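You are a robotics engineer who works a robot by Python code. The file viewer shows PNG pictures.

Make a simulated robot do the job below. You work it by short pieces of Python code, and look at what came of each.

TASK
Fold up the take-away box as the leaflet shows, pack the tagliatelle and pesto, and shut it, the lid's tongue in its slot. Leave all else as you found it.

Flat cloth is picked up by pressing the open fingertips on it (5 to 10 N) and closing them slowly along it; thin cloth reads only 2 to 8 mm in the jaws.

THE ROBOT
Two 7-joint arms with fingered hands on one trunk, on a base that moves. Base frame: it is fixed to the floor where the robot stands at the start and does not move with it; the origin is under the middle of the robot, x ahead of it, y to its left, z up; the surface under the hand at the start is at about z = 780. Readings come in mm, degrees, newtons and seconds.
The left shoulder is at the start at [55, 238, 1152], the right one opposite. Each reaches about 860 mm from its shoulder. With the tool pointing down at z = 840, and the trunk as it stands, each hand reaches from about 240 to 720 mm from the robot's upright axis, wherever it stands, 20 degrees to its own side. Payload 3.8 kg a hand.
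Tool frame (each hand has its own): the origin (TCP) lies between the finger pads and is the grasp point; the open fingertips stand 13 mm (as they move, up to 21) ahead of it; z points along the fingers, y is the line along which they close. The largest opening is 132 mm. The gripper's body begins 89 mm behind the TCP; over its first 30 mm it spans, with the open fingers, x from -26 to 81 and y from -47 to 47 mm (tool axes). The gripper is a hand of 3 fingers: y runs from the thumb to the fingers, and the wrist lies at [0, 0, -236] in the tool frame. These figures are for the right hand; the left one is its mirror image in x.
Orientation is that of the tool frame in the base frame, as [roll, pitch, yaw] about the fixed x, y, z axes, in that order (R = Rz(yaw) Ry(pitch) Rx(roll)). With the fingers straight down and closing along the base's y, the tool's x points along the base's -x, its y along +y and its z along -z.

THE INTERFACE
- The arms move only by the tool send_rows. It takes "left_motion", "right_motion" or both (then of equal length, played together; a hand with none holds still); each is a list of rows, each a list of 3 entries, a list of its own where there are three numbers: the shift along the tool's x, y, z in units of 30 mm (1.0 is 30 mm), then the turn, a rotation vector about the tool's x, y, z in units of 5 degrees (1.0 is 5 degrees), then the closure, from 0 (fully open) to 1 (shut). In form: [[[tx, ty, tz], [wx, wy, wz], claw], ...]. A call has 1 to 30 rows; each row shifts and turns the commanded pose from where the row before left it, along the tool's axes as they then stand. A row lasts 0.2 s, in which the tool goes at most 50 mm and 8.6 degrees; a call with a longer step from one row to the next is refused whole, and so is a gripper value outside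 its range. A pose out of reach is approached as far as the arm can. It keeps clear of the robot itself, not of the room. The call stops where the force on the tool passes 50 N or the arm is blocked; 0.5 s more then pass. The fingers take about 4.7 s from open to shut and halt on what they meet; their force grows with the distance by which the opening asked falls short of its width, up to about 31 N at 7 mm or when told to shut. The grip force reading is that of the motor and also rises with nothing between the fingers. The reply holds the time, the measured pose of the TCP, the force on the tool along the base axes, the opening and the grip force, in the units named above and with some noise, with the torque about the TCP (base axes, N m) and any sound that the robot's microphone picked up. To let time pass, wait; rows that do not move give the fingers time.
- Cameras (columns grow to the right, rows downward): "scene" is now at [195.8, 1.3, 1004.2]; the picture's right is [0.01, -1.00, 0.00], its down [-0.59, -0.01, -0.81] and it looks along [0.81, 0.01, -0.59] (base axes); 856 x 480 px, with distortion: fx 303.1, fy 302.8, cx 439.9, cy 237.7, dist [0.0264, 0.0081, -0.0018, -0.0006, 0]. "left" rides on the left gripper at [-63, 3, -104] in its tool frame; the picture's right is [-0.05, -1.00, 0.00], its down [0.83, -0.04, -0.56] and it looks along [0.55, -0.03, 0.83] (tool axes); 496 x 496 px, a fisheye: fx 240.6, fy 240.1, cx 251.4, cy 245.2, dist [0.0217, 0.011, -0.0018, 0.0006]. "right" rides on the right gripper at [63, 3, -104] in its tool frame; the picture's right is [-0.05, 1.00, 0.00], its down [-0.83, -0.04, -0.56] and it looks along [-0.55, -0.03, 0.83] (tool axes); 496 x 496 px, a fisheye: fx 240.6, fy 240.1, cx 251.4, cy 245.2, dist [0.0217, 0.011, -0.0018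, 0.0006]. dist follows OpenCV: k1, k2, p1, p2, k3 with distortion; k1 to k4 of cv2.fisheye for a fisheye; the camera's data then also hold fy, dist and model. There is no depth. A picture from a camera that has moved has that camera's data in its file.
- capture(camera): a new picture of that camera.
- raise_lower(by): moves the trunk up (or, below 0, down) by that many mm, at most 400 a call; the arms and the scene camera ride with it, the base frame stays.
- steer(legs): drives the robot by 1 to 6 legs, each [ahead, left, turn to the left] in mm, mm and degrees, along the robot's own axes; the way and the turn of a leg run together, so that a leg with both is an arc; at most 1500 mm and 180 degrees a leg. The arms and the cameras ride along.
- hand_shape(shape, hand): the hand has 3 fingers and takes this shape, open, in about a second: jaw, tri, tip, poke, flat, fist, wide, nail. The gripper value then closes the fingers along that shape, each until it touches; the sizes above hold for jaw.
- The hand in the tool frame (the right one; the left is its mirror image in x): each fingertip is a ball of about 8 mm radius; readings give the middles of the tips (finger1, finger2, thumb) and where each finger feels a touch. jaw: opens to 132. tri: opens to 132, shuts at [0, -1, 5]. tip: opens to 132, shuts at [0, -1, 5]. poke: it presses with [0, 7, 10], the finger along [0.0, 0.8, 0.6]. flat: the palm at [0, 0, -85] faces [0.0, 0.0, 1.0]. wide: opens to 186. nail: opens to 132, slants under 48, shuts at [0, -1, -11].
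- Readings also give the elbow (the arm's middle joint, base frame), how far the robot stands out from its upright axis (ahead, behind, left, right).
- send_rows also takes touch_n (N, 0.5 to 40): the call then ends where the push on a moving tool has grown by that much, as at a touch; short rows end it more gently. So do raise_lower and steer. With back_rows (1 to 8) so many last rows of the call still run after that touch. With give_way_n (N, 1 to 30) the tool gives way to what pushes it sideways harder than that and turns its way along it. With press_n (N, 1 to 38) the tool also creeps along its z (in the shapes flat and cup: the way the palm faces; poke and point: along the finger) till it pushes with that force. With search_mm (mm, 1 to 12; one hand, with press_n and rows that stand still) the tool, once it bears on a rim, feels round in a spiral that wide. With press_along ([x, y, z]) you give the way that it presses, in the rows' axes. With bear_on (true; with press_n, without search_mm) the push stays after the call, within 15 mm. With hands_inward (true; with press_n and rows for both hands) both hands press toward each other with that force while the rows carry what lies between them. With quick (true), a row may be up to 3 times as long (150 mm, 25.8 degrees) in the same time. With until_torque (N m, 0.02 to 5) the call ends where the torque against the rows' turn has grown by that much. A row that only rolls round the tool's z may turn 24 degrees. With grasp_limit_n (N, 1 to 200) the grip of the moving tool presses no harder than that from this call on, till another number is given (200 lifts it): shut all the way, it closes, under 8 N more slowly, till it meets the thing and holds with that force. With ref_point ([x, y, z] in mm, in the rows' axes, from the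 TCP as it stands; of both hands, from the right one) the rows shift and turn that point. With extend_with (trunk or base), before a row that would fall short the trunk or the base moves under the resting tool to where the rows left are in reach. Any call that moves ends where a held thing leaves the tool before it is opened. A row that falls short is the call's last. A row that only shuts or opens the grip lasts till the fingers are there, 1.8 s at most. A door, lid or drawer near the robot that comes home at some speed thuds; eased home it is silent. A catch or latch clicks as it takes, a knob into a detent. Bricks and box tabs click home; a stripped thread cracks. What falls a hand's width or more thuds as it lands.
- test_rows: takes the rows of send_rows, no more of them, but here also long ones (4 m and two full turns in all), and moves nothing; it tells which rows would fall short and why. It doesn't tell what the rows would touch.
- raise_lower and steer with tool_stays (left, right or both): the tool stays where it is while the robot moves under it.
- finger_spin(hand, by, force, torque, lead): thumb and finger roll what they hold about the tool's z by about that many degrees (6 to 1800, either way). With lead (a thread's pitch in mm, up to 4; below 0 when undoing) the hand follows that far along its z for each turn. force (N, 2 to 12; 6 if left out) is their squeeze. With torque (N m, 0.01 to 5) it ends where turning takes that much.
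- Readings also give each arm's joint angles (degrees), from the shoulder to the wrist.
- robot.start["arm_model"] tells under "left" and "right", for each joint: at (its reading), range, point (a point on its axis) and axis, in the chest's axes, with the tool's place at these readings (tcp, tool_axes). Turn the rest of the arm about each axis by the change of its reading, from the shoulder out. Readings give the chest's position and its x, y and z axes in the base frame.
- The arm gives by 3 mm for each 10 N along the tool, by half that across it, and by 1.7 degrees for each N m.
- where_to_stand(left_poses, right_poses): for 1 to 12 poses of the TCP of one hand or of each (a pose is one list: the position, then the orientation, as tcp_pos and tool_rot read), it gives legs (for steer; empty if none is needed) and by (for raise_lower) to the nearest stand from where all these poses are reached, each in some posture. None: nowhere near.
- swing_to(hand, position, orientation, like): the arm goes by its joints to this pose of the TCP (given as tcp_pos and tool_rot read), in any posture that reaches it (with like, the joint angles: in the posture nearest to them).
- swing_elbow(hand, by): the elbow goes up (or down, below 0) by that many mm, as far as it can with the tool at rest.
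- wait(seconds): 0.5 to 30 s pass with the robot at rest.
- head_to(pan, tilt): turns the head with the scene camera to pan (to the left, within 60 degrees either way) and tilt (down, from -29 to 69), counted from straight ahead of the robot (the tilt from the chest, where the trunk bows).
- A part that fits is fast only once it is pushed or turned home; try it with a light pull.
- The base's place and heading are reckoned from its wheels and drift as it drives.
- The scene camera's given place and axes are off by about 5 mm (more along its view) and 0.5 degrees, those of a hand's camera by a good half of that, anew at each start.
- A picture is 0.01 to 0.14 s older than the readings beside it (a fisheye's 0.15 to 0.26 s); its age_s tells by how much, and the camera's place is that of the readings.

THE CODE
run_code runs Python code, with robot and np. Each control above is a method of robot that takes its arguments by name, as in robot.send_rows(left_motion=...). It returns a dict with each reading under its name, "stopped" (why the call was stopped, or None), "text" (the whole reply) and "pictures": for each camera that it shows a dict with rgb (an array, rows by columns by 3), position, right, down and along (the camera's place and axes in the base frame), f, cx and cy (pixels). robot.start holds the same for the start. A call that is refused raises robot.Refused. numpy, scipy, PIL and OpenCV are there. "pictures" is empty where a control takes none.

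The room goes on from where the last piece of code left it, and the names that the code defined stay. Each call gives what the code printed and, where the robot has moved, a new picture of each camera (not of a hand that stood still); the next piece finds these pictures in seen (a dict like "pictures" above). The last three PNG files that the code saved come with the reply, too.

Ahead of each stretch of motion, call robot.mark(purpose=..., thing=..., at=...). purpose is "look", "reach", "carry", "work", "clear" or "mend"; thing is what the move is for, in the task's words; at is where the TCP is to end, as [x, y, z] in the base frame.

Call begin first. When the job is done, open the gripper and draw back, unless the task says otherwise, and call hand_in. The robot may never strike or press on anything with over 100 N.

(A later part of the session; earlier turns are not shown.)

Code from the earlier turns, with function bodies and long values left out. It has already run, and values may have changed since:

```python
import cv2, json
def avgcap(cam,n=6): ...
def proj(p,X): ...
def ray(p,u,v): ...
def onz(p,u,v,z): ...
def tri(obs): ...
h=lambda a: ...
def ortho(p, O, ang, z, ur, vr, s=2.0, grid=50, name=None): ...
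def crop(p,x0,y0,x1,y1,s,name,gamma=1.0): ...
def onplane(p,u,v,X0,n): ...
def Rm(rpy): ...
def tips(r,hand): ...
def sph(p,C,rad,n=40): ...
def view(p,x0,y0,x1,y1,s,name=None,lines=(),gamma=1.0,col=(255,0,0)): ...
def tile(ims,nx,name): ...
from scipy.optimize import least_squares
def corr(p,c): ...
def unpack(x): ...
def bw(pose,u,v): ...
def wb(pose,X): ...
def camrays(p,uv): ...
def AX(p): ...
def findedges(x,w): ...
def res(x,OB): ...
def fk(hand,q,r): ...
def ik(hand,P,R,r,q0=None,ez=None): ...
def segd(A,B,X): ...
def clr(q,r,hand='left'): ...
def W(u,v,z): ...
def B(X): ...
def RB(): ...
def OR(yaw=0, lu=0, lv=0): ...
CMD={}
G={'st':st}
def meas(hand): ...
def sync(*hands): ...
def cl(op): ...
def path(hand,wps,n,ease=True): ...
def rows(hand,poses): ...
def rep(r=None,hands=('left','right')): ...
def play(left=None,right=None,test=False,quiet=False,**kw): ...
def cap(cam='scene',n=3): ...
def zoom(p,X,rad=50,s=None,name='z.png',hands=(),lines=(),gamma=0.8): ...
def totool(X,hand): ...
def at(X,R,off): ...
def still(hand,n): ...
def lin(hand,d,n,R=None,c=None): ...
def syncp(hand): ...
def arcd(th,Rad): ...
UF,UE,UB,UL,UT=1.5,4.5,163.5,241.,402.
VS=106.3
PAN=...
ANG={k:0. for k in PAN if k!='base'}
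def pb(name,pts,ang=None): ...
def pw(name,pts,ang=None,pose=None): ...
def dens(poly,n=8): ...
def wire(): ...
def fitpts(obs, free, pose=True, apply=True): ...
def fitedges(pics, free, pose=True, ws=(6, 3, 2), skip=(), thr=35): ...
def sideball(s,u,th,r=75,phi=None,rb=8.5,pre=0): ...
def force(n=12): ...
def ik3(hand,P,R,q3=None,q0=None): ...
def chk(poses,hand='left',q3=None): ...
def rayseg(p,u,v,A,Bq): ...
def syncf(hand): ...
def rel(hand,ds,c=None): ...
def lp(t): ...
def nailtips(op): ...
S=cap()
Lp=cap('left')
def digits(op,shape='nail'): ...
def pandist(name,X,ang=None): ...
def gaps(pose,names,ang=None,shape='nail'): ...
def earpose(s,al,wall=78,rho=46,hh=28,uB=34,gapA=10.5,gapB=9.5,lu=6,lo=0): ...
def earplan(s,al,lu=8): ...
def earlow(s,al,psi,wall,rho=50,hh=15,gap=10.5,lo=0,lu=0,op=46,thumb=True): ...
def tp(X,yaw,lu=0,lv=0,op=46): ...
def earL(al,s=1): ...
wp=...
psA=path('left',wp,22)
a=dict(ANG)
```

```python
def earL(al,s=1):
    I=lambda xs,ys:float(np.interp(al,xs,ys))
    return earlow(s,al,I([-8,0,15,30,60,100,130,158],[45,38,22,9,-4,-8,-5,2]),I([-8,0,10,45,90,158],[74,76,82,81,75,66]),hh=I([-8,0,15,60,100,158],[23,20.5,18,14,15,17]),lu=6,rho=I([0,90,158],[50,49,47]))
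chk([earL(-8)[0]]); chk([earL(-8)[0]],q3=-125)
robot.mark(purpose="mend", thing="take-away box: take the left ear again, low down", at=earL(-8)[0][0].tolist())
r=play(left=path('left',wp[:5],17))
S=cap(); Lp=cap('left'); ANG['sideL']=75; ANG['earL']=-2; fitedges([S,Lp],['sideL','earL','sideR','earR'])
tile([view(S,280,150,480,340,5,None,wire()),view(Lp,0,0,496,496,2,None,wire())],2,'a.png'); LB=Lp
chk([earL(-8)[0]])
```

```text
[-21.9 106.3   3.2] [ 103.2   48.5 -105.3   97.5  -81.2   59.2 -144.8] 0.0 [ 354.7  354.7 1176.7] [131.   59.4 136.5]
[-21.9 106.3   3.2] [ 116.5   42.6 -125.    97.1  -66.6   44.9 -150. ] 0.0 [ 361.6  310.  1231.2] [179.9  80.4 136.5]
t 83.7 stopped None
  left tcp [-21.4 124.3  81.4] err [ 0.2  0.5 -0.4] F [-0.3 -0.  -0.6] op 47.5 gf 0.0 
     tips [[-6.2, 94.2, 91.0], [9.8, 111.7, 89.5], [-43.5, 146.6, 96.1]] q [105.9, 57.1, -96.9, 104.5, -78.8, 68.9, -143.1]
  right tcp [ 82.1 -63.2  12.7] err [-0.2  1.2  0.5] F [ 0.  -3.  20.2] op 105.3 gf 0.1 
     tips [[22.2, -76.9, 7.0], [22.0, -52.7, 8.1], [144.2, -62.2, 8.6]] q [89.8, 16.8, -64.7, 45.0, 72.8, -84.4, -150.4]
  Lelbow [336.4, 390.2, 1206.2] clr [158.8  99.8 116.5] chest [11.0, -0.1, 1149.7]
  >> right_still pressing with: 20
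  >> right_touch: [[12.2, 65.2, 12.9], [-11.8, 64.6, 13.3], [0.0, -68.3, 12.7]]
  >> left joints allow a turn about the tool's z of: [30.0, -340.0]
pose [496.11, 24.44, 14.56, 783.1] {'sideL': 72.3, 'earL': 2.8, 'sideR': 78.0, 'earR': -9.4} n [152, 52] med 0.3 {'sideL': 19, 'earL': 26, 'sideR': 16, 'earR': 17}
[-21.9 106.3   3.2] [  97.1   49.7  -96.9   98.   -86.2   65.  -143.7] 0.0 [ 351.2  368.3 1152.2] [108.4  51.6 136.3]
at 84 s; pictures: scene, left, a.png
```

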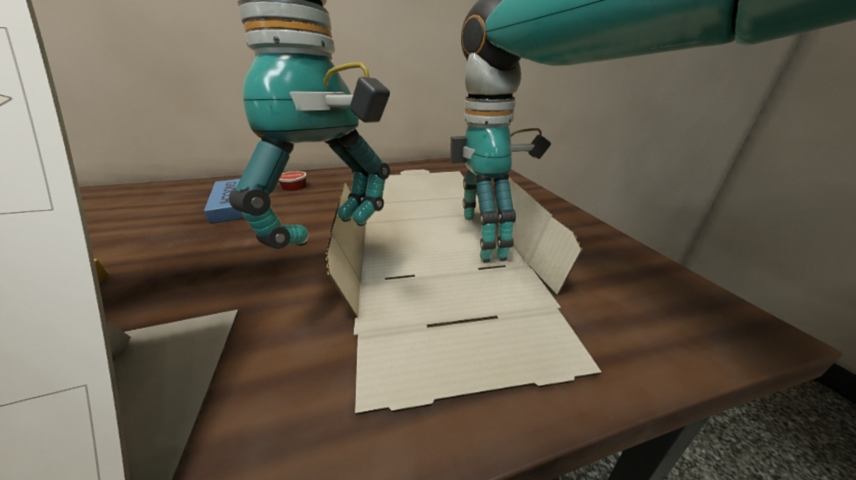

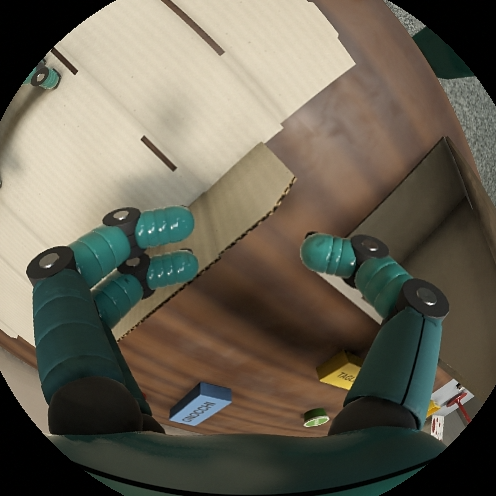

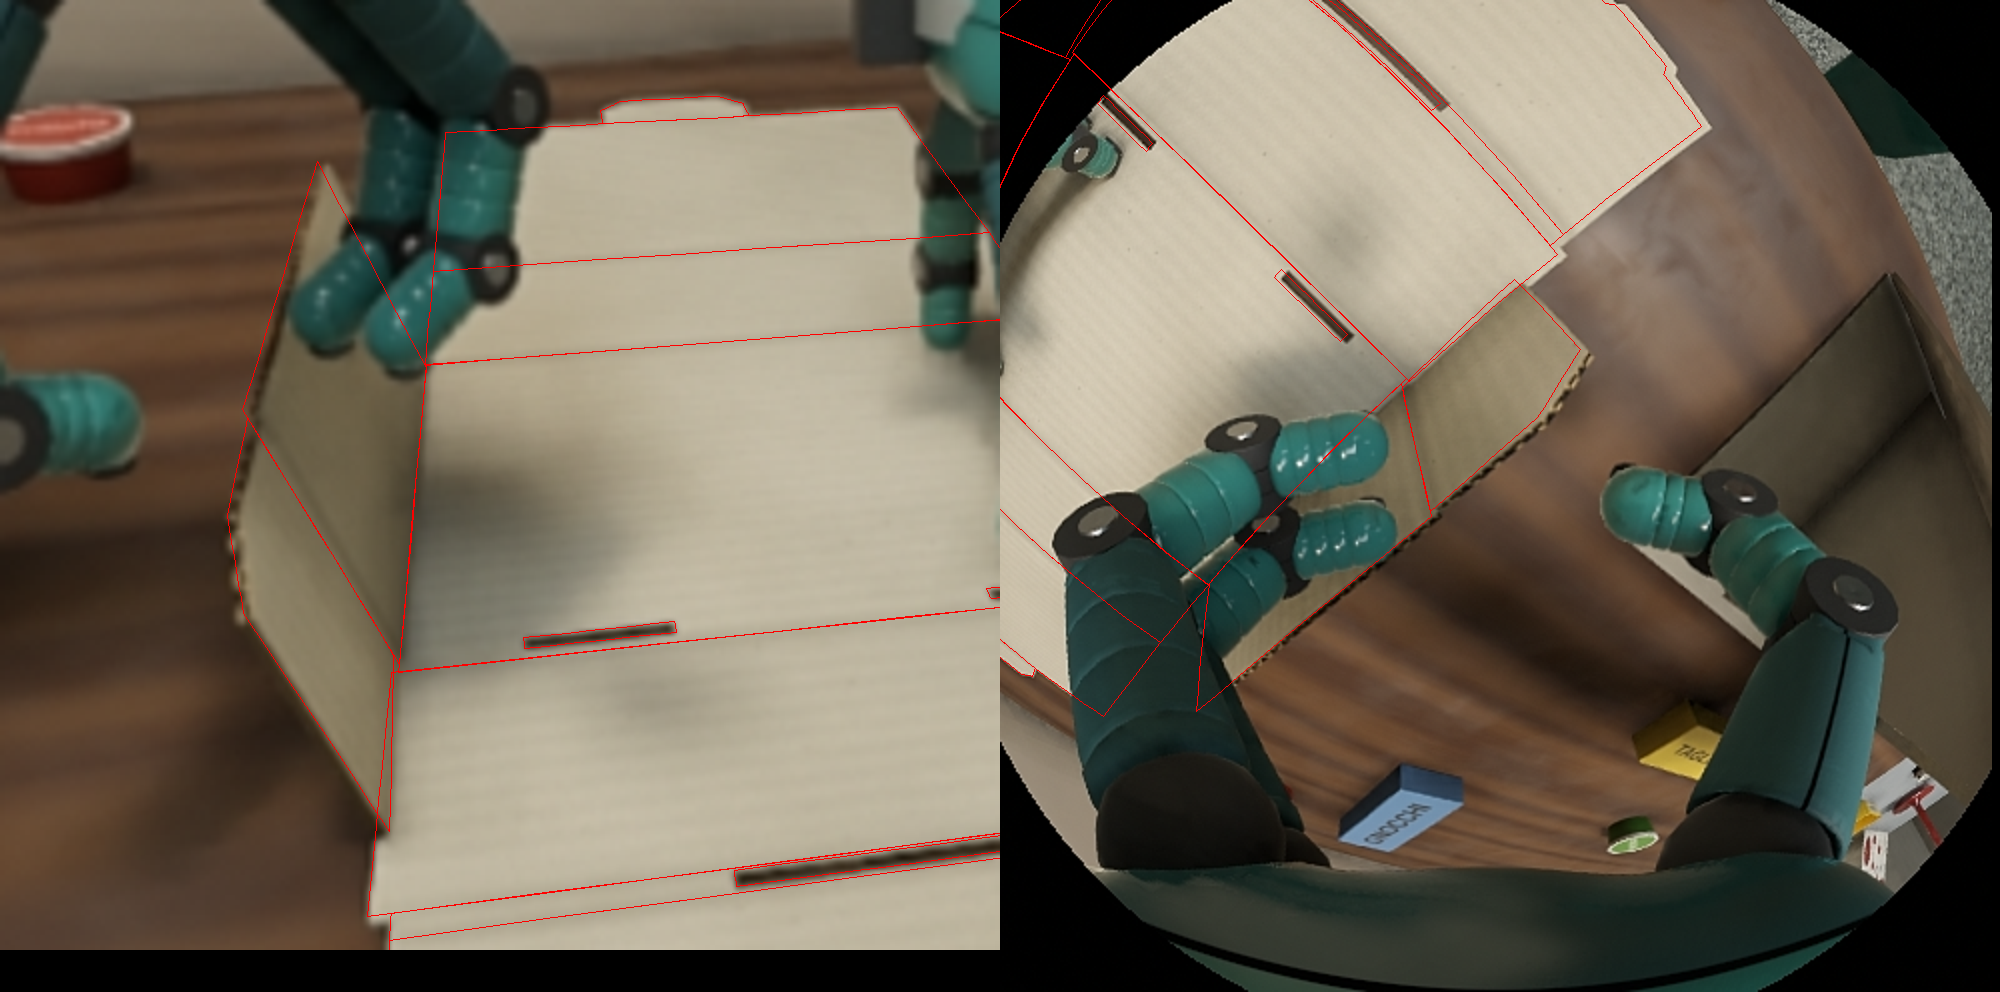

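```python
print('green tub top',onz(LB,316,421,783+30),B(onz(LB,316,421,783+30)))
G['st']=robot.swing_elbow(hand='left',by=60); rep(hands=['left']); chk([earL(-8)[0]])
q,_=ik3('left',*earL(-8)[0][:2])
if clr(q,G['st'])[1]>66:
    r=play(left=path('left',[tp((-44,143,64),-135,6),earL(-8)[0]],6))
    if not r['stopped'] and clr(r['left_joint angles'],r)[1]>55:
        robot.mark(purpose="work", thing="take-away box: fold the left ear in", at=earL(158)[0][0].tolist())
        r=play(left=[earL(al)[0] for al in (-4,0,7,14,22,30,36,40)])
S=cap(); Lp=cap('left'); ANG['sideL']=81; ANG['earL']=40
tile([view(S,280,150,480,340,5,None,wire()),view(Lp,0,0,496,496,2,None,wire())],2,'a.png')
```

```text
green tub top [519.2 619.5 813. ] [172.  570.1  29.9]
t 84.7 stopped None
  left tcp [-21.7 124.   81.3] err [-0.   0.5 -0.5] F [-0.3  0.5  0.5] op 47.5 gf 0.1 
     tips [[-6.5, 93.9, 90.8], [9.5, 111.4, 89.4], [-43.9, 146.2, 96.0]] q [121.0, 52.8, -118.2, 104.1, -67.0, 54.9, -147.9]
  Lelbow [340.0, 352.8, 1267.6] clr [210.1 114.5 116.7] chest [10.8, -0.3, 1150.1]
  >> right_still pressing with: 20
  >> right_touch: [[12.5, 65.2, 13.2], [-10.8, 64.0, 12.3], [-0.6, -67.6, 12.8]]
[-21.9 106.3   3.2] [ 111.8   45.2 -118.2   97.6  -72.8   49.8 -147.1] 0.0 [ 361.6  328.5 1213.8] [164.2  73.5 136.3]
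t 86.4 stopped None
  left tcp [-21.1 106.6   2.8] err [ 0.8  0.3 -0.4] F [-0.2  0.1  0.1] op 47.5 gf 0.2 
     tips [[-7.0, 75.9, 12.2], [9.7, 92.8, 10.7], [-42.3, 129.5, 17.7]] q [113.0, 44.6, -119.6, 97.2, -71.3, 49.1, -148.0]
  right tcp [ 82.1 -63.5  12.6] err [-0.1  1.2  0.4] F [ 0.9 -2.4 20.1] op 105.4 gf 0.0 
     tips [[22.1, -77.1, 6.9], [21.2, -52.1, 7.9], [144.1, -62.6, 8.5]] q [90.0, 16.9, -64.6, 45.3, 72.8, -84.5, -150.3]
  Lelbow [365.3, 325.6, 1215.3] clr [167.2  76.3 138.2] chest [11.2, -0.2, 1149.8]
  >> right_still pressing with: 20
  >> right_touch: [[12.3, 65.3, 12.7], [-11.3, 65.7, 11.9], [0.8, -67.8, 12.4]]
  >> left joints allow a turn about the tool's z of: [20.0, -340.0]
t 88.4 stopped None
  left tcp [-8.7 83.4  3.8] err [ 0.5  0.9 -0.3] F [-0.8  2.1 -0.8] op 44.2 gf 0.1 
     tips [[22.0, 68.5, 11.6], [23.9, 92.2, 11.6], [-39.4, 86.3, 19.5]] q [114.7, 39.5, -122.2, 91.5, -64.8, 47.8, -111.5]
  right tcp [ 82.  -63.5  12.5] err [-0.2  1.2  0.3] F [ 1.9 -0.8 20.3] op 104.4 gf 0.0 
     tips [[22.1, -76.4, 7.8], [21.1, -52.5, 8.2], [144.0, -62.6, 8.3]] q [89.7, 16.7, -64.6, 44.7, 72.9, -84.3, -150.6]
  Lelbow [370.5, 293.5, 1222.5] clr [171.2  92.2 162. ] chest [10.2, 0.4, 1150.5]
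  >> left_touch: [-, -, [-6.6, -27.4, -14.1]]
  >> right_still pressing with: 20
  >> right_touch: [[12.6, 64.2, 12.7], [-10.9, 65.4, 12.2], [1.1, -67.8, 12.6]]
  >> left joints allow a turn about the tool's z of: [60.0, -300.0]
at 88 s; pictures: scene, left, a.png
```

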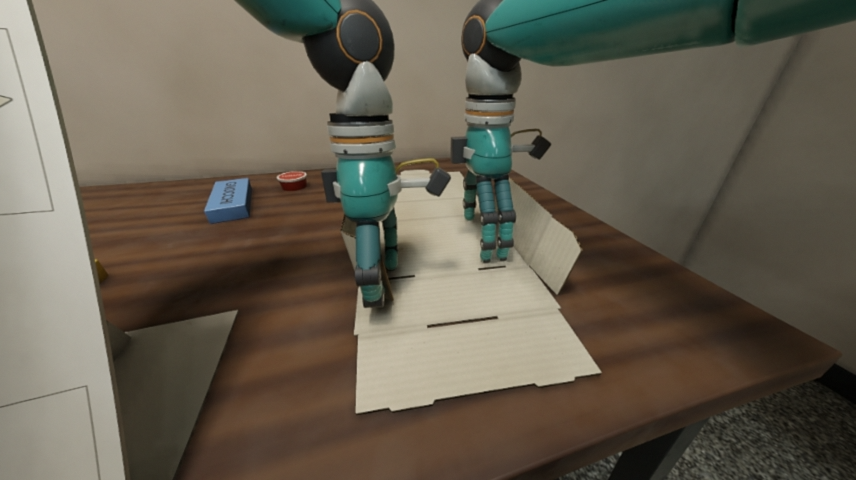

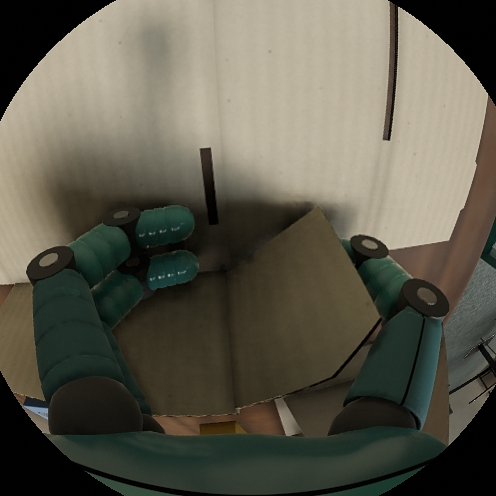

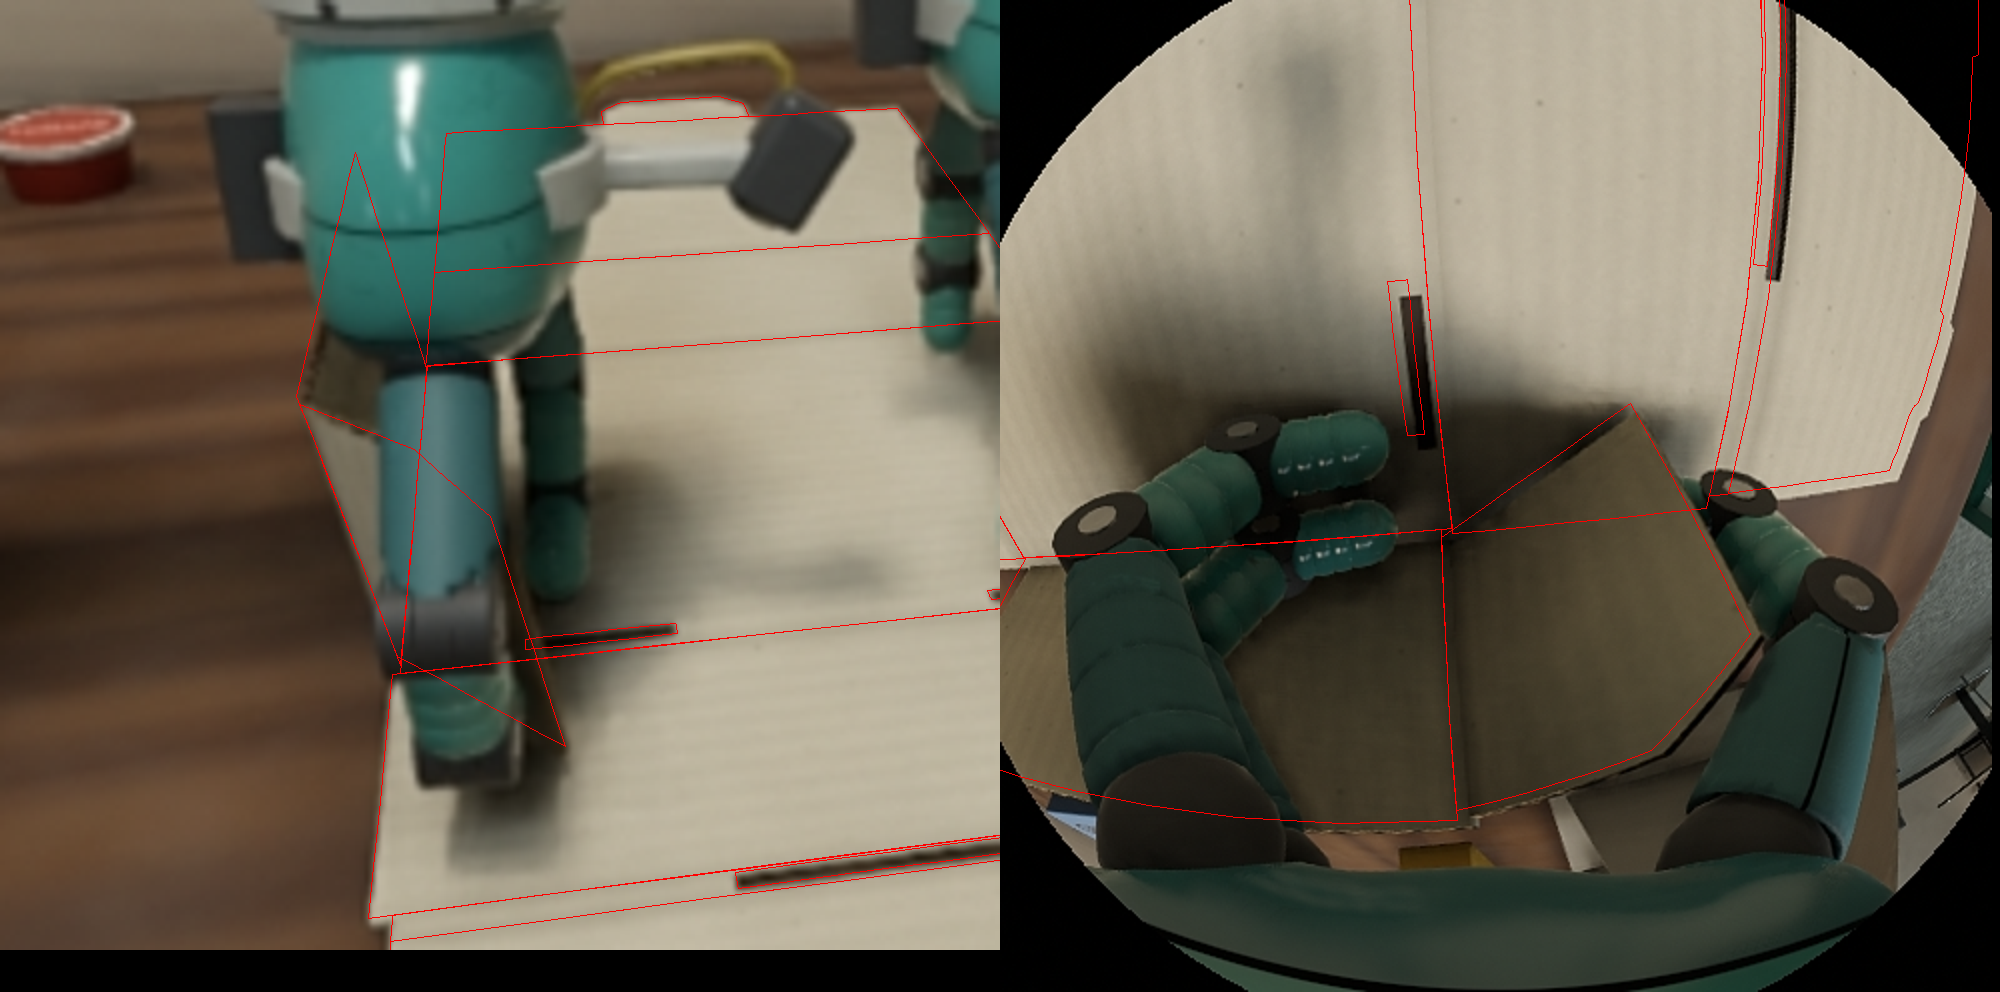

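```python
r=play(left=[earL(al)[0] for al in (47,59,73,87,101,114,125,132,135)])
S=cap(); Lp=cap('left'); ANG.update(earL(135)[1])
tile([view(S,280,150,480,340,5,None,wire()),view(Lp,0,0,496,496,2,None,wire(),0.7)],2,'a.png')
```

```text
t 90.7 stopped None
  left tcp [61.  74.8 12.9] err [-0.9 -1.  -1.8] F [-0.6  0.8  1.3] op 47.6 gf 0.0 
     tips [[93.5, 64.5, 20.6], [91.9, 88.1, 21.0], [29.9, 72.9, 27.3]] q [111.2, 36.3, -118.9, 72.5, -57.3, 56.6, -117.9]
  right tcp [ 82.2 -63.4  12.8] err [0.  1.2 0.6] F [ 3.  -0.5 20.5] op 104.7 gf 0.0 
     tips [[22.0, -76.9, 7.6], [21.3, -52.5, 8.5], [144.2, -62.6, 8.6]] q [89.9, 16.6, -64.7, 44.6, 72.8, -84.5, -150.5]
  Lelbow [374.7, 283.4, 1199.4] clr [150.9 110.4 209.9] chest [10.5, 0.2, 1150.3]
  >> left_touch: [-, -, [4.9, -25.5, -1.6]]
  >> right_still pressing with: 20
  >> right_touch: [[11.6, 63.5, 13.5], -, [-1.4, -67.9, 12.9]]
  >> left joints allow a turn about the tool's z of: [60.0, -310.0]
at 91 s; pictures: scene, left, a.png
```

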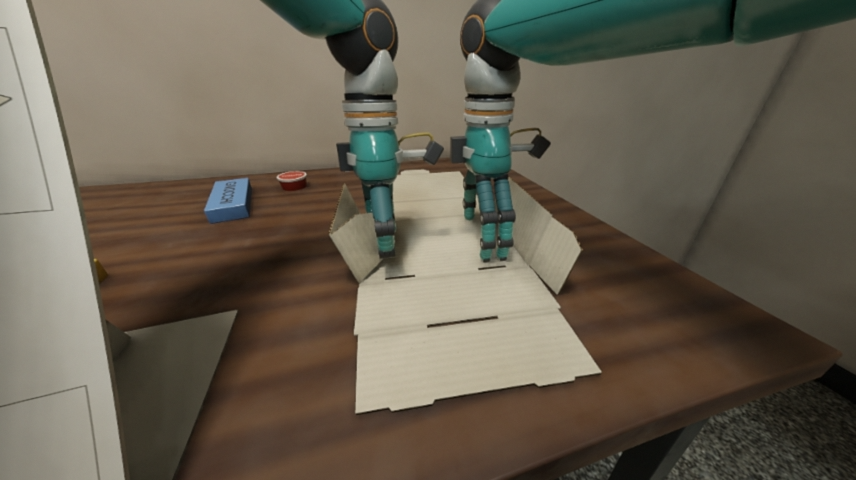

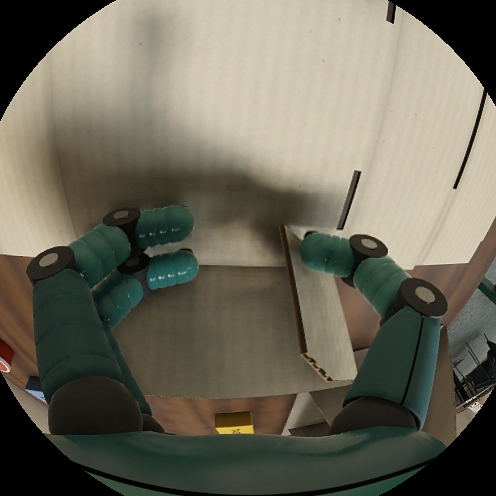

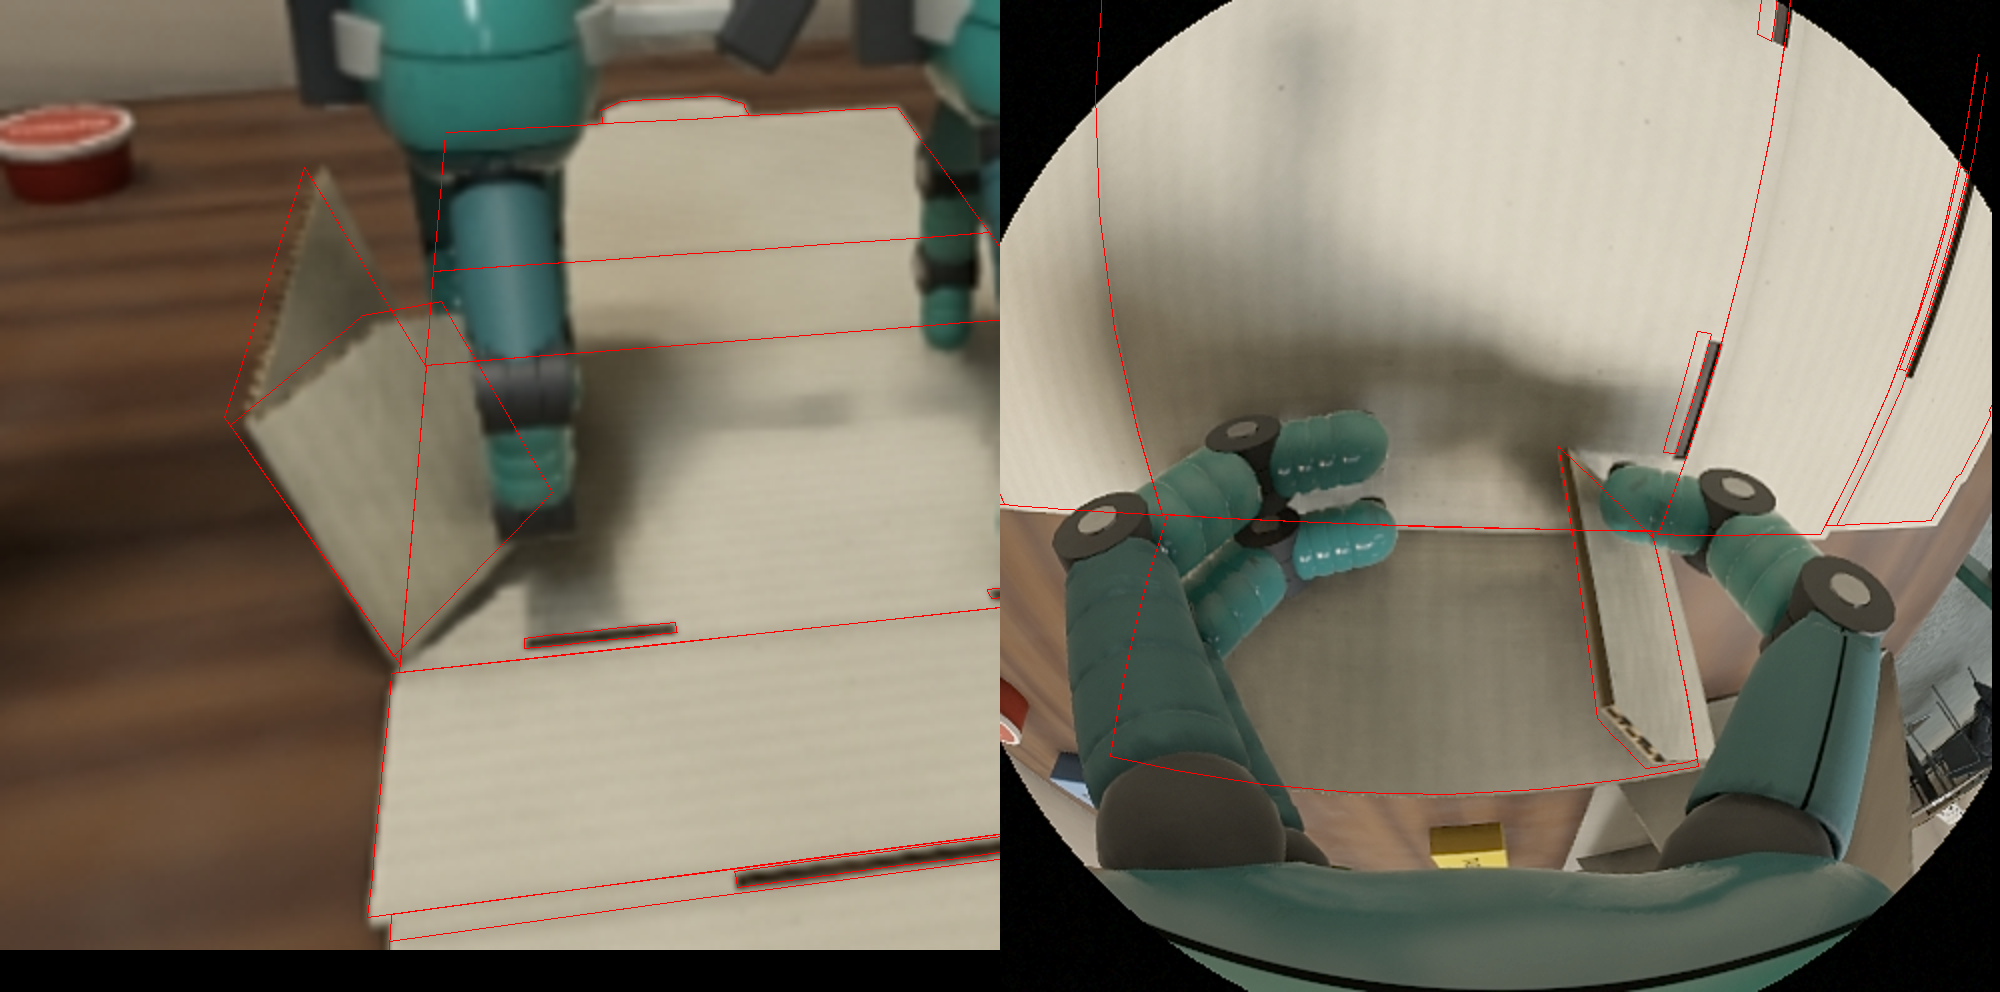

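```python
def sh(p,d): return (p[0]+RB()@np.array(d,float),p[1],p[2])
r=play(left=[sh(earL(al)[0],(-2,0,0)) for al in (140,147,153,158,160)],touch_n=6)
Sa=cap(); La=cap('left'); ANG.update(earL(160)[1]); i1=view(La,0,0,496,496,2,None,wire(),0.7)
if r['stopped']: syncf('left')
r=play(left=[sh(earL(al)[0],(-2,0,2)) for al in (152,136,118,100,84,74,70)])
S=cap(); Lp=cap('left'); ANG.update(sideL=73,earL=84)
tile([i1,view(Lp,0,0,496,496,2,None,wire(),0.7)],2,'a.png'); view(S,280,150,480,340,5,'b.png',wire());
```

```text
t 92.0 stopped None
  left tcp [74.6 88.8  9.9] err [ 0.5  0.5 -1. ] F [-0.3 -0.7  1.2] op 47.6 gf 0.0 
     tips [[106.0, 75.3, 17.7], [106.7, 99.0, 17.9], [43.4, 89.9, 24.7]] q [109.5, 37.4, -117.7, 70.4, -58.2, 57.8, -126.0]
  right tcp [ 82.3 -63.5  12.8] err [0.1 1.2 0.6] F [ 2.5 -1.  18.9] op 104.5 gf 0.2 
     tips [[22.4, -75.9, 8.1], [21.4, -52.2, 8.0], [143.4, -63.6, 8.9]] q [89.9, 16.7, -64.8, 44.9, 72.7, -84.4, -150.3]
  Lelbow [375.3, 291.1, 1188.8] clr [143.9 107.4 210.5] chest [10.4, 0.2, 1150.3]
  >> left_touch: [-, -, [4.4, -27.4, -0.7]]
  >> right_still pressing with: 20
  >> right_touch: [[10.8, 65.0, 12.7], [-13.8, 64.6, 12.7], [-1.4, -66.6, 12.4]]
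  >> left joints allow a turn about the tool's z of: [50.0, -310.0]
t 93.9 stopped None
  left tcp [ 7.2 70.7 10.1] err [0.4 0.2 0.2] F [-0.1  0.3  0. ] op 47.6 gf 0.0 
     tips [[40.0, 61.1, 17.7], [37.8, 84.7, 18.3], [-24.0, 68.1, 24.8]] q [114.9, 37.2, -121.9, 86.2, -61.2, 49.9, -105.3]
  right tcp [ 82.3 -63.5  12.5] err [0.1 1.2 0.3] F [ 3.1 -1.8 20.3] op 104.1 gf 0.1 
     tips [[22.4, -75.8, 7.9], [21.4, -52.1, 8.0], [143.4, -63.6, 8.4]] q [89.7, 16.5, -64.6, 44.4, 73.0, -84.3, -150.8]
  Lelbow [372.5, 279.5, 1219.3] clr [170.5 104.7 181.1] chest [10.3, 0.2, 1150.8]
  >> right_still pressing with: 20
  >> right_touch: [[12.8, 63.1, 12.8], [-10.5, 65.5, 12.5], [1.2, -67.4, 12.9]]
  >> left joints allow a turn about the tool's z of: [70.0, -300.0]
at 94 s; pictures: scene, left, a.png, b.png
```

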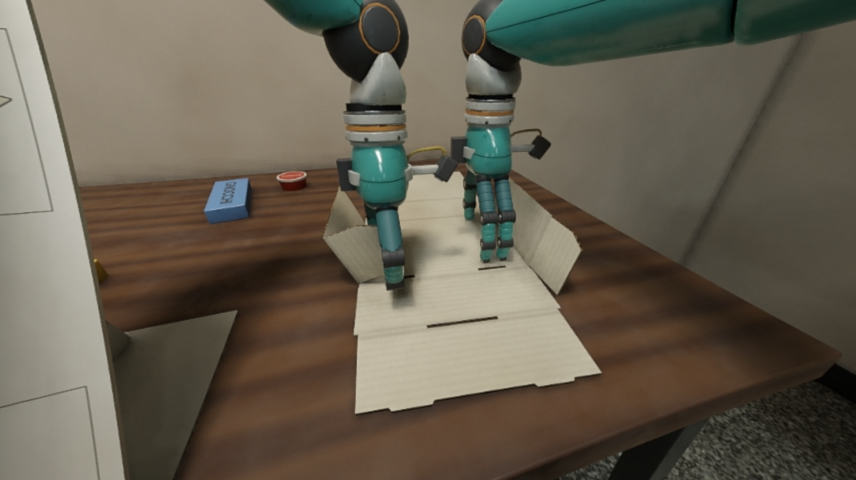

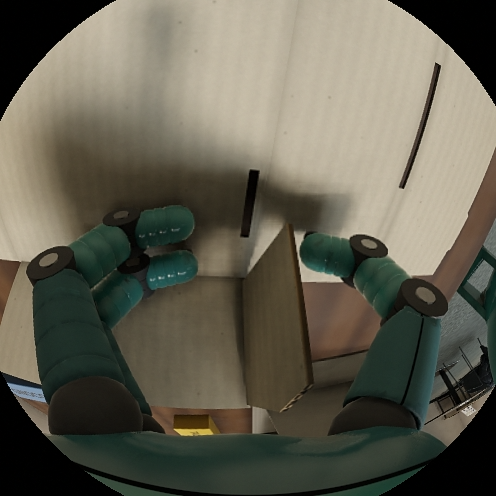

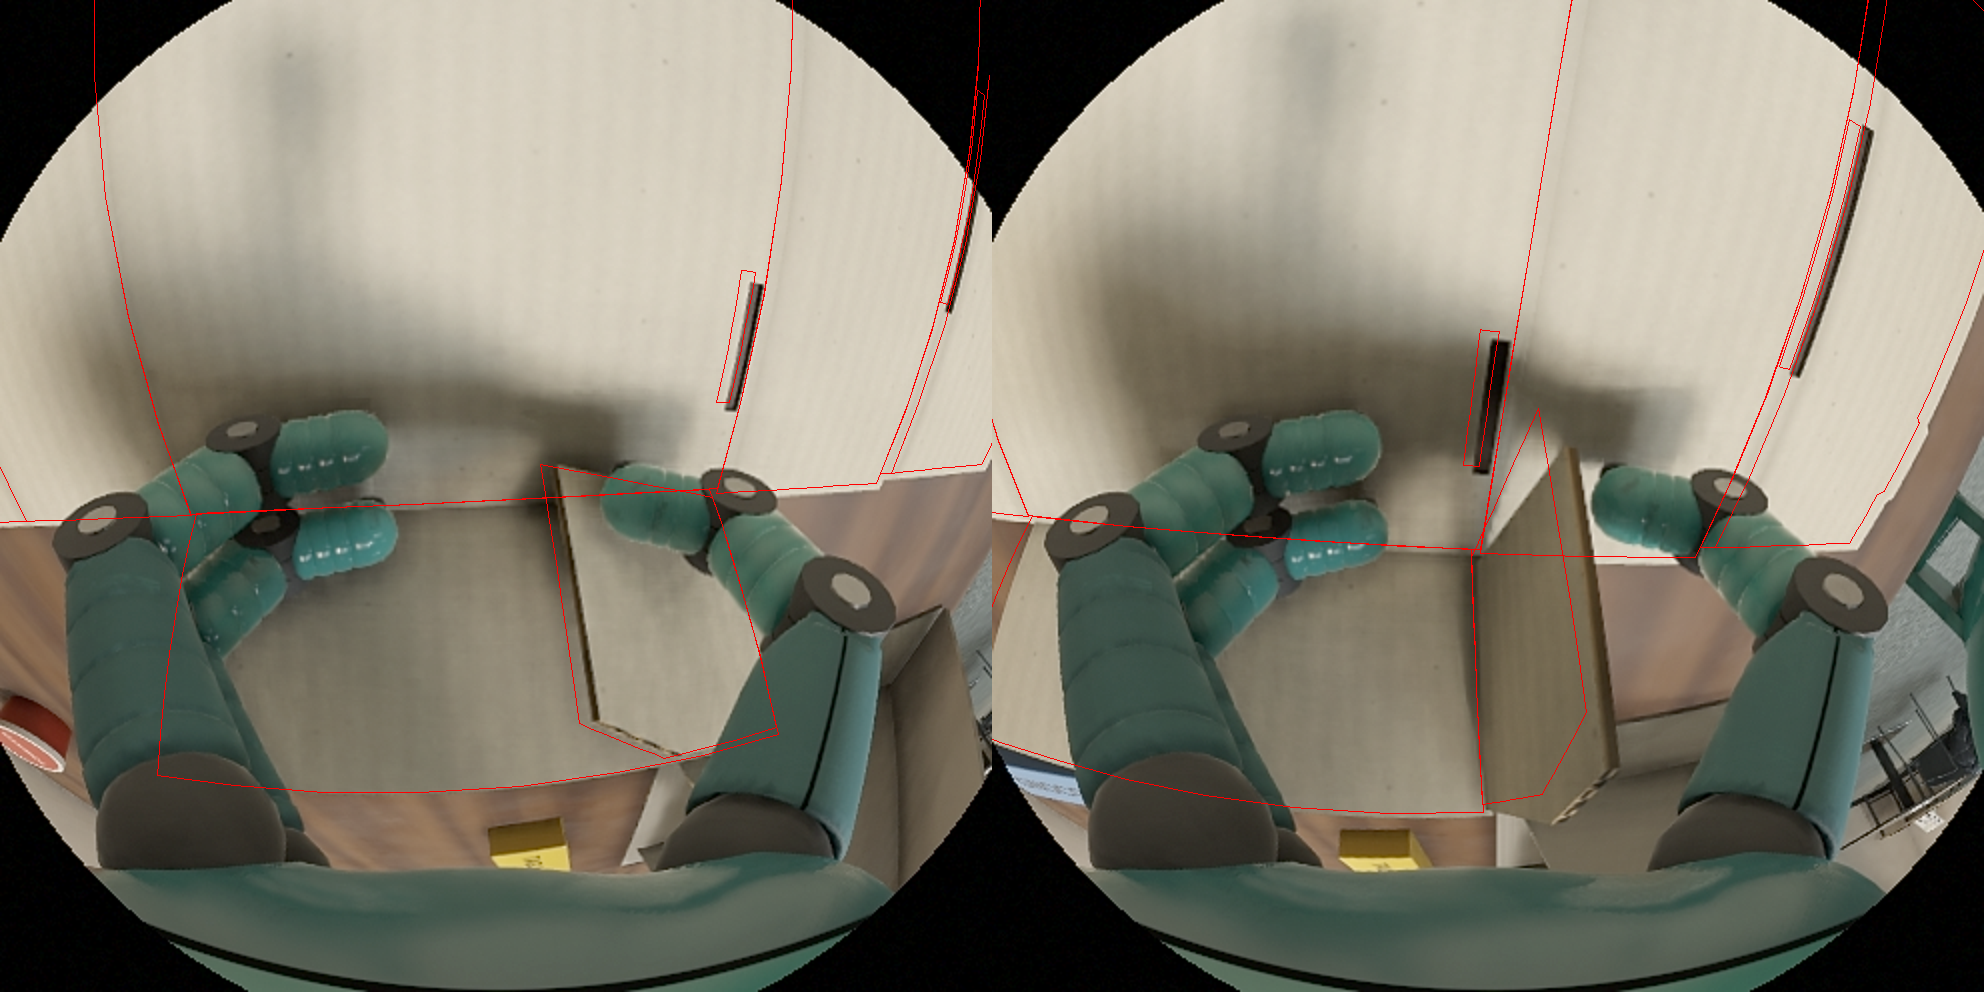

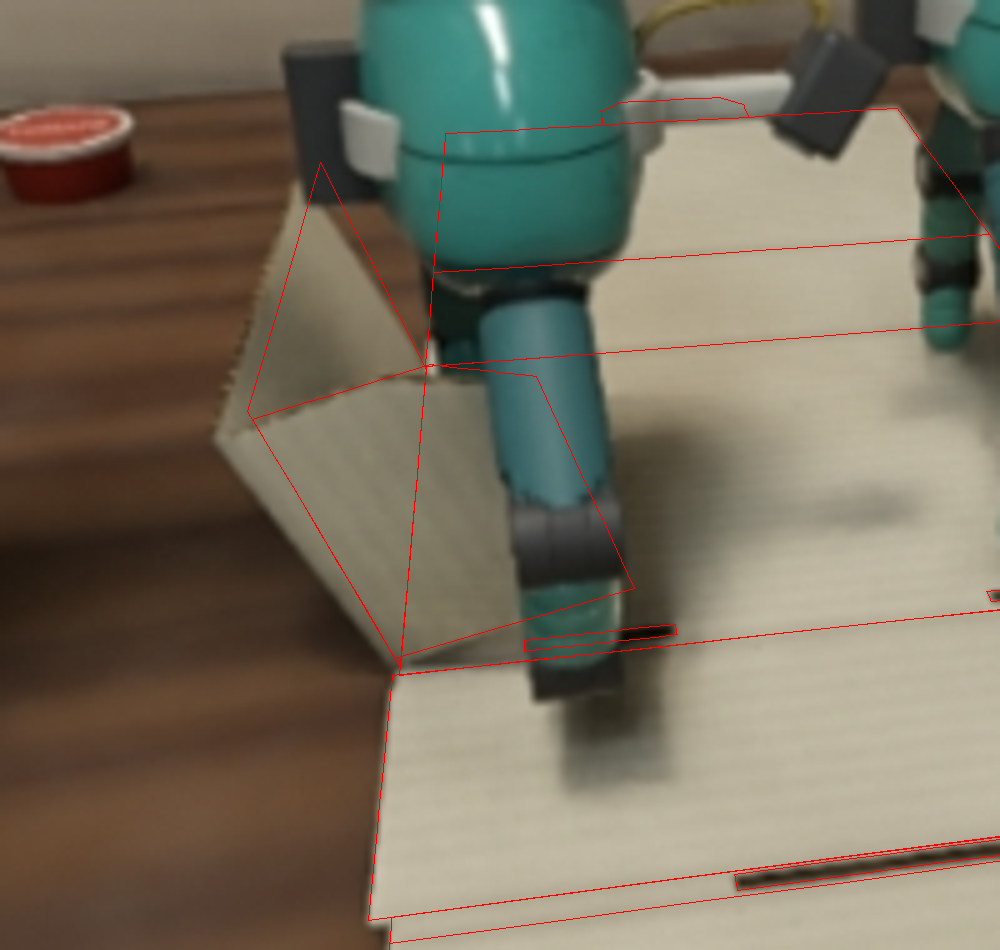

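```python
def px(x0,y0,s): return lambda a,b:(x0+a/s-.5,y0+b/s-.5)
def shifted(p,d): q=dict(p); q['position']=p['position']+RB()@np.array(d,float); return q
f=px(280,150,5); g=px(-496,0,2)
Lq=shifted(Lp,(3,-2.7,0))
fitpts([(S,'sideL',(UE,181.4),f(217,438)),(S,'sideL',(161.5,181.4),f(297,183)),(S,'earL',(-36,179.4),f(395,376)),(Lq,'earL',(-55.8,109.3),g(1566,449)),(Lq,'earL',(-55.8,169.5),g(1606,768)),(Lq,'earL',(-36,179.4),g(1556,822)),(Lq,'base',(5.5,40),g(1510,342)),(Lq,'base',(5.5,77),g(1489,475))],['sideL','earL'],pose=False)
```

```text
pose [496.11, 24.44, 14.56, 783.1] {'sideL': 66.6, 'earL': 81.2} res [-1.1, -2.3, -0.4, -1.9, -2.5, -1.8, 0.4, 0.1, -0.1, -0.4, -0.4, -1.0, 0.0, 1.0, 0.1, 0.3]
at 94 s; pictures: none, as the robot has not moved
```

```python
Rh=OR(0,0,-4)
a=dict(ANG); a['sideL']=89
for v in (70,66,62,58): print(v,gaps((W(126,v,17),Rh,cl(105)),['sideL','base'],a))
P,R=CMD['left']
wp=[(W(6,68,55),OR(-94,6),cl(56)),(W(12,72,92),OR(-86,5),cl(64)),(W(70,90,100),OR(-40,2),cl(88)),(W(120,96,92),OR(-4,0,-1),cl(105)),(W(126,92,45),OR(0,0,-3),cl(105)),(W(126,70,21),Rh,cl(105))]
psB=path('left',wp,24)
for p in psB: print(B(p[0]),gaps(p,['sideL','earL']))
chk(psB[3::4]); play(left=psB,test=True)
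```

```text
70 {'sideL': ['-0@10', '-0@10', '68@15'], 'base': ['20@0', '20@0', '-0@0']}
66 {'sideL': ['-3@10', '-3@10', '71@15'], 'base': ['17@0', '17@0', '-0@0']}
62 {'sideL': ['-6@9', '-6@9', '75@15'], 'base': ['14@0', '14@0', '-0@0']}
58 {'sideL': ['-9@9', '-9@9', '79@15'], 'base': ['12@0', '12@0', '-0@0']}
[ 6.5 69.5 17.4] {'sideL': ['23@0', '45@0', '48@0'], 'earL': ['30@0', '35@0', '11@0']}
[ 6.1 68.4 32.3] {'sideL': ['31@0', '53@0', '54@0'], 'earL': ['33@0', '37@0', '13@0']}
[ 6.  68.  54.5] {'sideL': ['41@0', '63@0', '59@0'], 'earL': ['38@0', '39@0', '15@0']}
[ 8.7 69.9 81.2] {'sideL': ['46@0', '68@0', '69@0'], 'earL': ['42@0', '46@0', '17@0']}
[13.3 72.7 92.7] {'sideL': ['44@0', '66@0', '71@0'], 'earL': ['47@0', '53@0', '18@0']}
[18.6 75.2 94.7] {'sideL': ['39@0', '60@0', '71@0'], 'earL': ['51@0', '59@0', '16@0']}
[24.8 77.6 96.3] {'sideL': ['33@0', '54@0', '71@0'], 'earL': ['56@0', '65@0', '13@0']}
[31.7 80.  97.6] {'sideL': ['28@0', '47@0', '71@0'], 'earL': ['60@0', '72@0', '11@0']}
[39.2 82.4 98.5] {'sideL': ['24@0', '41@0', '72@0'], 'earL': ['66@0', '79@0', '13@0']}
[47.  84.6 99.2] {'sideL': ['20@0', '35@0', '74@0'], 'earL': ['71@0', '86@0', '18@0']}
[54.9 86.6 99.7] {'sideL': ['18@0', '29@0', '77@0'], 'earL': ['77@0', '92@0', '25@0']}
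[62.8 88.5 99.9] {'sideL': ['17@0', '25@0', '79@0'], 'earL': ['81@0', '98@0', '34@0']}
[ 70.3  90.1 100. ] {'sideL': ['17@0', '21@0', '81@0'], 'earL': ['85@0', '103@0', '43@0']}
[78.3 91.6 99.8] {'sideL': ['17@0', '18@0', '83@0'], 'earL': ['89@0', '108@0', '54@0']}
[87.1 93.3 99.3] {'sideL': ['18@0', '16@0', '85@0'], 'earL': ['94@0', '114@0', '65@0']}
[96.  94.8 98.4] {'sideL': ['19@0', '16@0', '86@0'], 'earL': ['98@0', '119@0', '78@0']}
[104.6  95.9  97.1] {'sideL': ['20@0', '16@0', '87@0'], 'earL': ['102@0', '123@0', '91@0']}
[112.1  96.5  95.4] {'sideL': ['20@0', '17@0', '88@0'], 'earL': ['104@0', '126@0', '103@0']}
[118.1  96.3  93.1] {'sideL': ['19@0', '17@0', '90@0'], 'earL': ['104@0', '127@0', '114@0']}
[122.   95.3  84.6] {'sideL': ['13@0', '12@0', '88@0'], 'earL': ['103@0', '127@0', '121@0']}
[124.6  93.4  58. ] {'sideL': ['8@2', '8@2', '78@0'], 'earL': ['103@2', '126@2', '123@0']}
[126.7  88.2  36.8] {'sideL': ['1@5', '1@5', '74@0'], 'earL': ['102@5', '126@6', '125@0']}
[126.4  76.8  25.9] {'sideL': ['-10@6', '-10@6', '82@0'], 'earL': ['100@7', '124@7', '127@1']}
[126.  70.  21.] {'sideL': ['-9@5', '-9@5', '88@0'], 'earL': ['100@7', '124@7', '129@15']}
[ 8.7 69.9 81.2] [ 123.5   41.3 -121.9   90.5  -56.2   54.1 -110.9] 0.0 [ 356.2  292.  1270.9] [213.8 148.8 177. ]
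[31.7 80.  97.6] [ 124.4   43.3 -121.9   88.6  -56.    55.7  -92. ] 0.0 [ 351.9  301.5 1277.4] [218.7 158.6 176.9]
[62.8 88.5 99.9] [ 123.1   43.3 -121.9   83.2  -55.8   57.4  -74. ] 0.0 [ 353.9  303.1 1270.8] [213.2 163.2 188. ]
[96.  94.8 98.4] [ 121.1   41.9 -121.9   75.7  -54.9   59.3  -56.6] 0.0 [ 358.7  298.4 1259.1] [203.8 166.3 206.3]
[122.   95.3  84.6] [ 118.1   38.5 -121.9   67.4  -54.6   60.9  -40.2] 0.0 [ 366.6  284.5 1238.8] [187.2 159.4 226.7]
[126.  70.  21.] [ 110.5   28.4 -121.9   54.8  -55.2   61.1  -38.2] 0.0 [ 378.4  242.3 1182.1] [137.  116.7 253.3]
every row is in reach
left fingertips at the last pose, as now bent (base frame): [[604.0, 156.0, 817.0], [581.0, 150.0, 817.0], [608.0, 92.0, 812.0]]
at 94 s; pictures: scene
```

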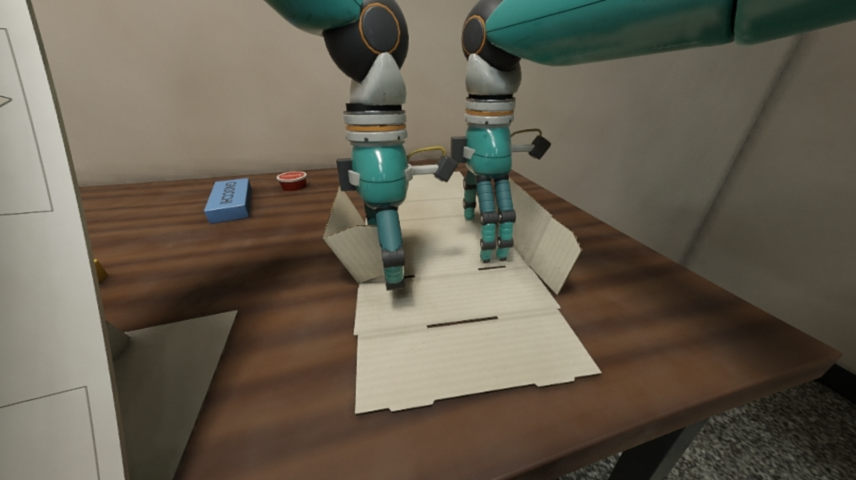

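```python
Rh=OR(0,0,-7)
for v in (76,73,70): print(v,gaps((W(126,v,20),Rh,cl(105)),['sideL','base'],a))
wp[-1]=(W(126,76,24),Rh,cl(105)); wp[-2]=(W(126,94,48),OR(0,0,-5),cl(105))
robot.mark(purpose="reach", thing="take-away box: hold its floor down and the left wall upright", at=W(126,73,20).tolist())
r=play(left=path('left',wp,22))
S=cap(); Lp=cap('left'); ANG.update(sideL=86)
tile([view(S,280,150,480,340,5,None,wire()),view(Lp,0,0,496,496,2,None,wire(),0.7)],2,'a.png')
```

```text
76 {'sideL': ['5@10', '5@10', '67@15'], 'base': ['28@0', '28@0', '-0@0']}
73 {'sideL': ['4@10', '4@10', '70@15'], 'base': ['26@0', '26@0', '-0@0']}
70 {'sideL': ['1@9', '1@9', '72@15'], 'base': ['24@0', '24@0', '-0@0']}
t 98.9 stopped None
  left tcp [124.9  75.8  23.2] err [-1.1 -0.2 -0.8] F [1.3 1.  0.4] op 104.5 gf 0.1 
     tips [[137.3, 136.1, 25.7], [113.4, 136.4, 25.0], [124.1, 15.1, 11.6]] q [112.2, 26.6, -125.6, 54.2, -53.2, 62.1, -38.2]
  right tcp [ 82.2 -63.4  12.6] err [0.  1.2 0.4] F [ 1.2 -0.3 21.1] op 104.3 gf 0.0 
     tips [[22.4, -75.9, 7.8], [21.3, -52.2, 7.8], [143.3, -63.5, 8.7]] q [89.8, 16.8, -64.7, 45.0, 72.8, -84.3, -150.3]
  Lelbow [381.2, 231.1, 1187.1] clr [141.4 121.5 256.1] chest [10.4, 0.4, 1150.2]
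  >> left_touch: [-, [12.7, 53.3, -41.2], -]
  >> right_still pressing with: 20
  >> right_touch: [[11.1, 65.1, 12.5], [-11.3, 65.2, 13.7], [-0.5, -66.7, 12.7]]
  >> left joints allow a turn about the tool's z of: [140.0, -220.0]
at 99 s; pictures: scene, left, a.png
```

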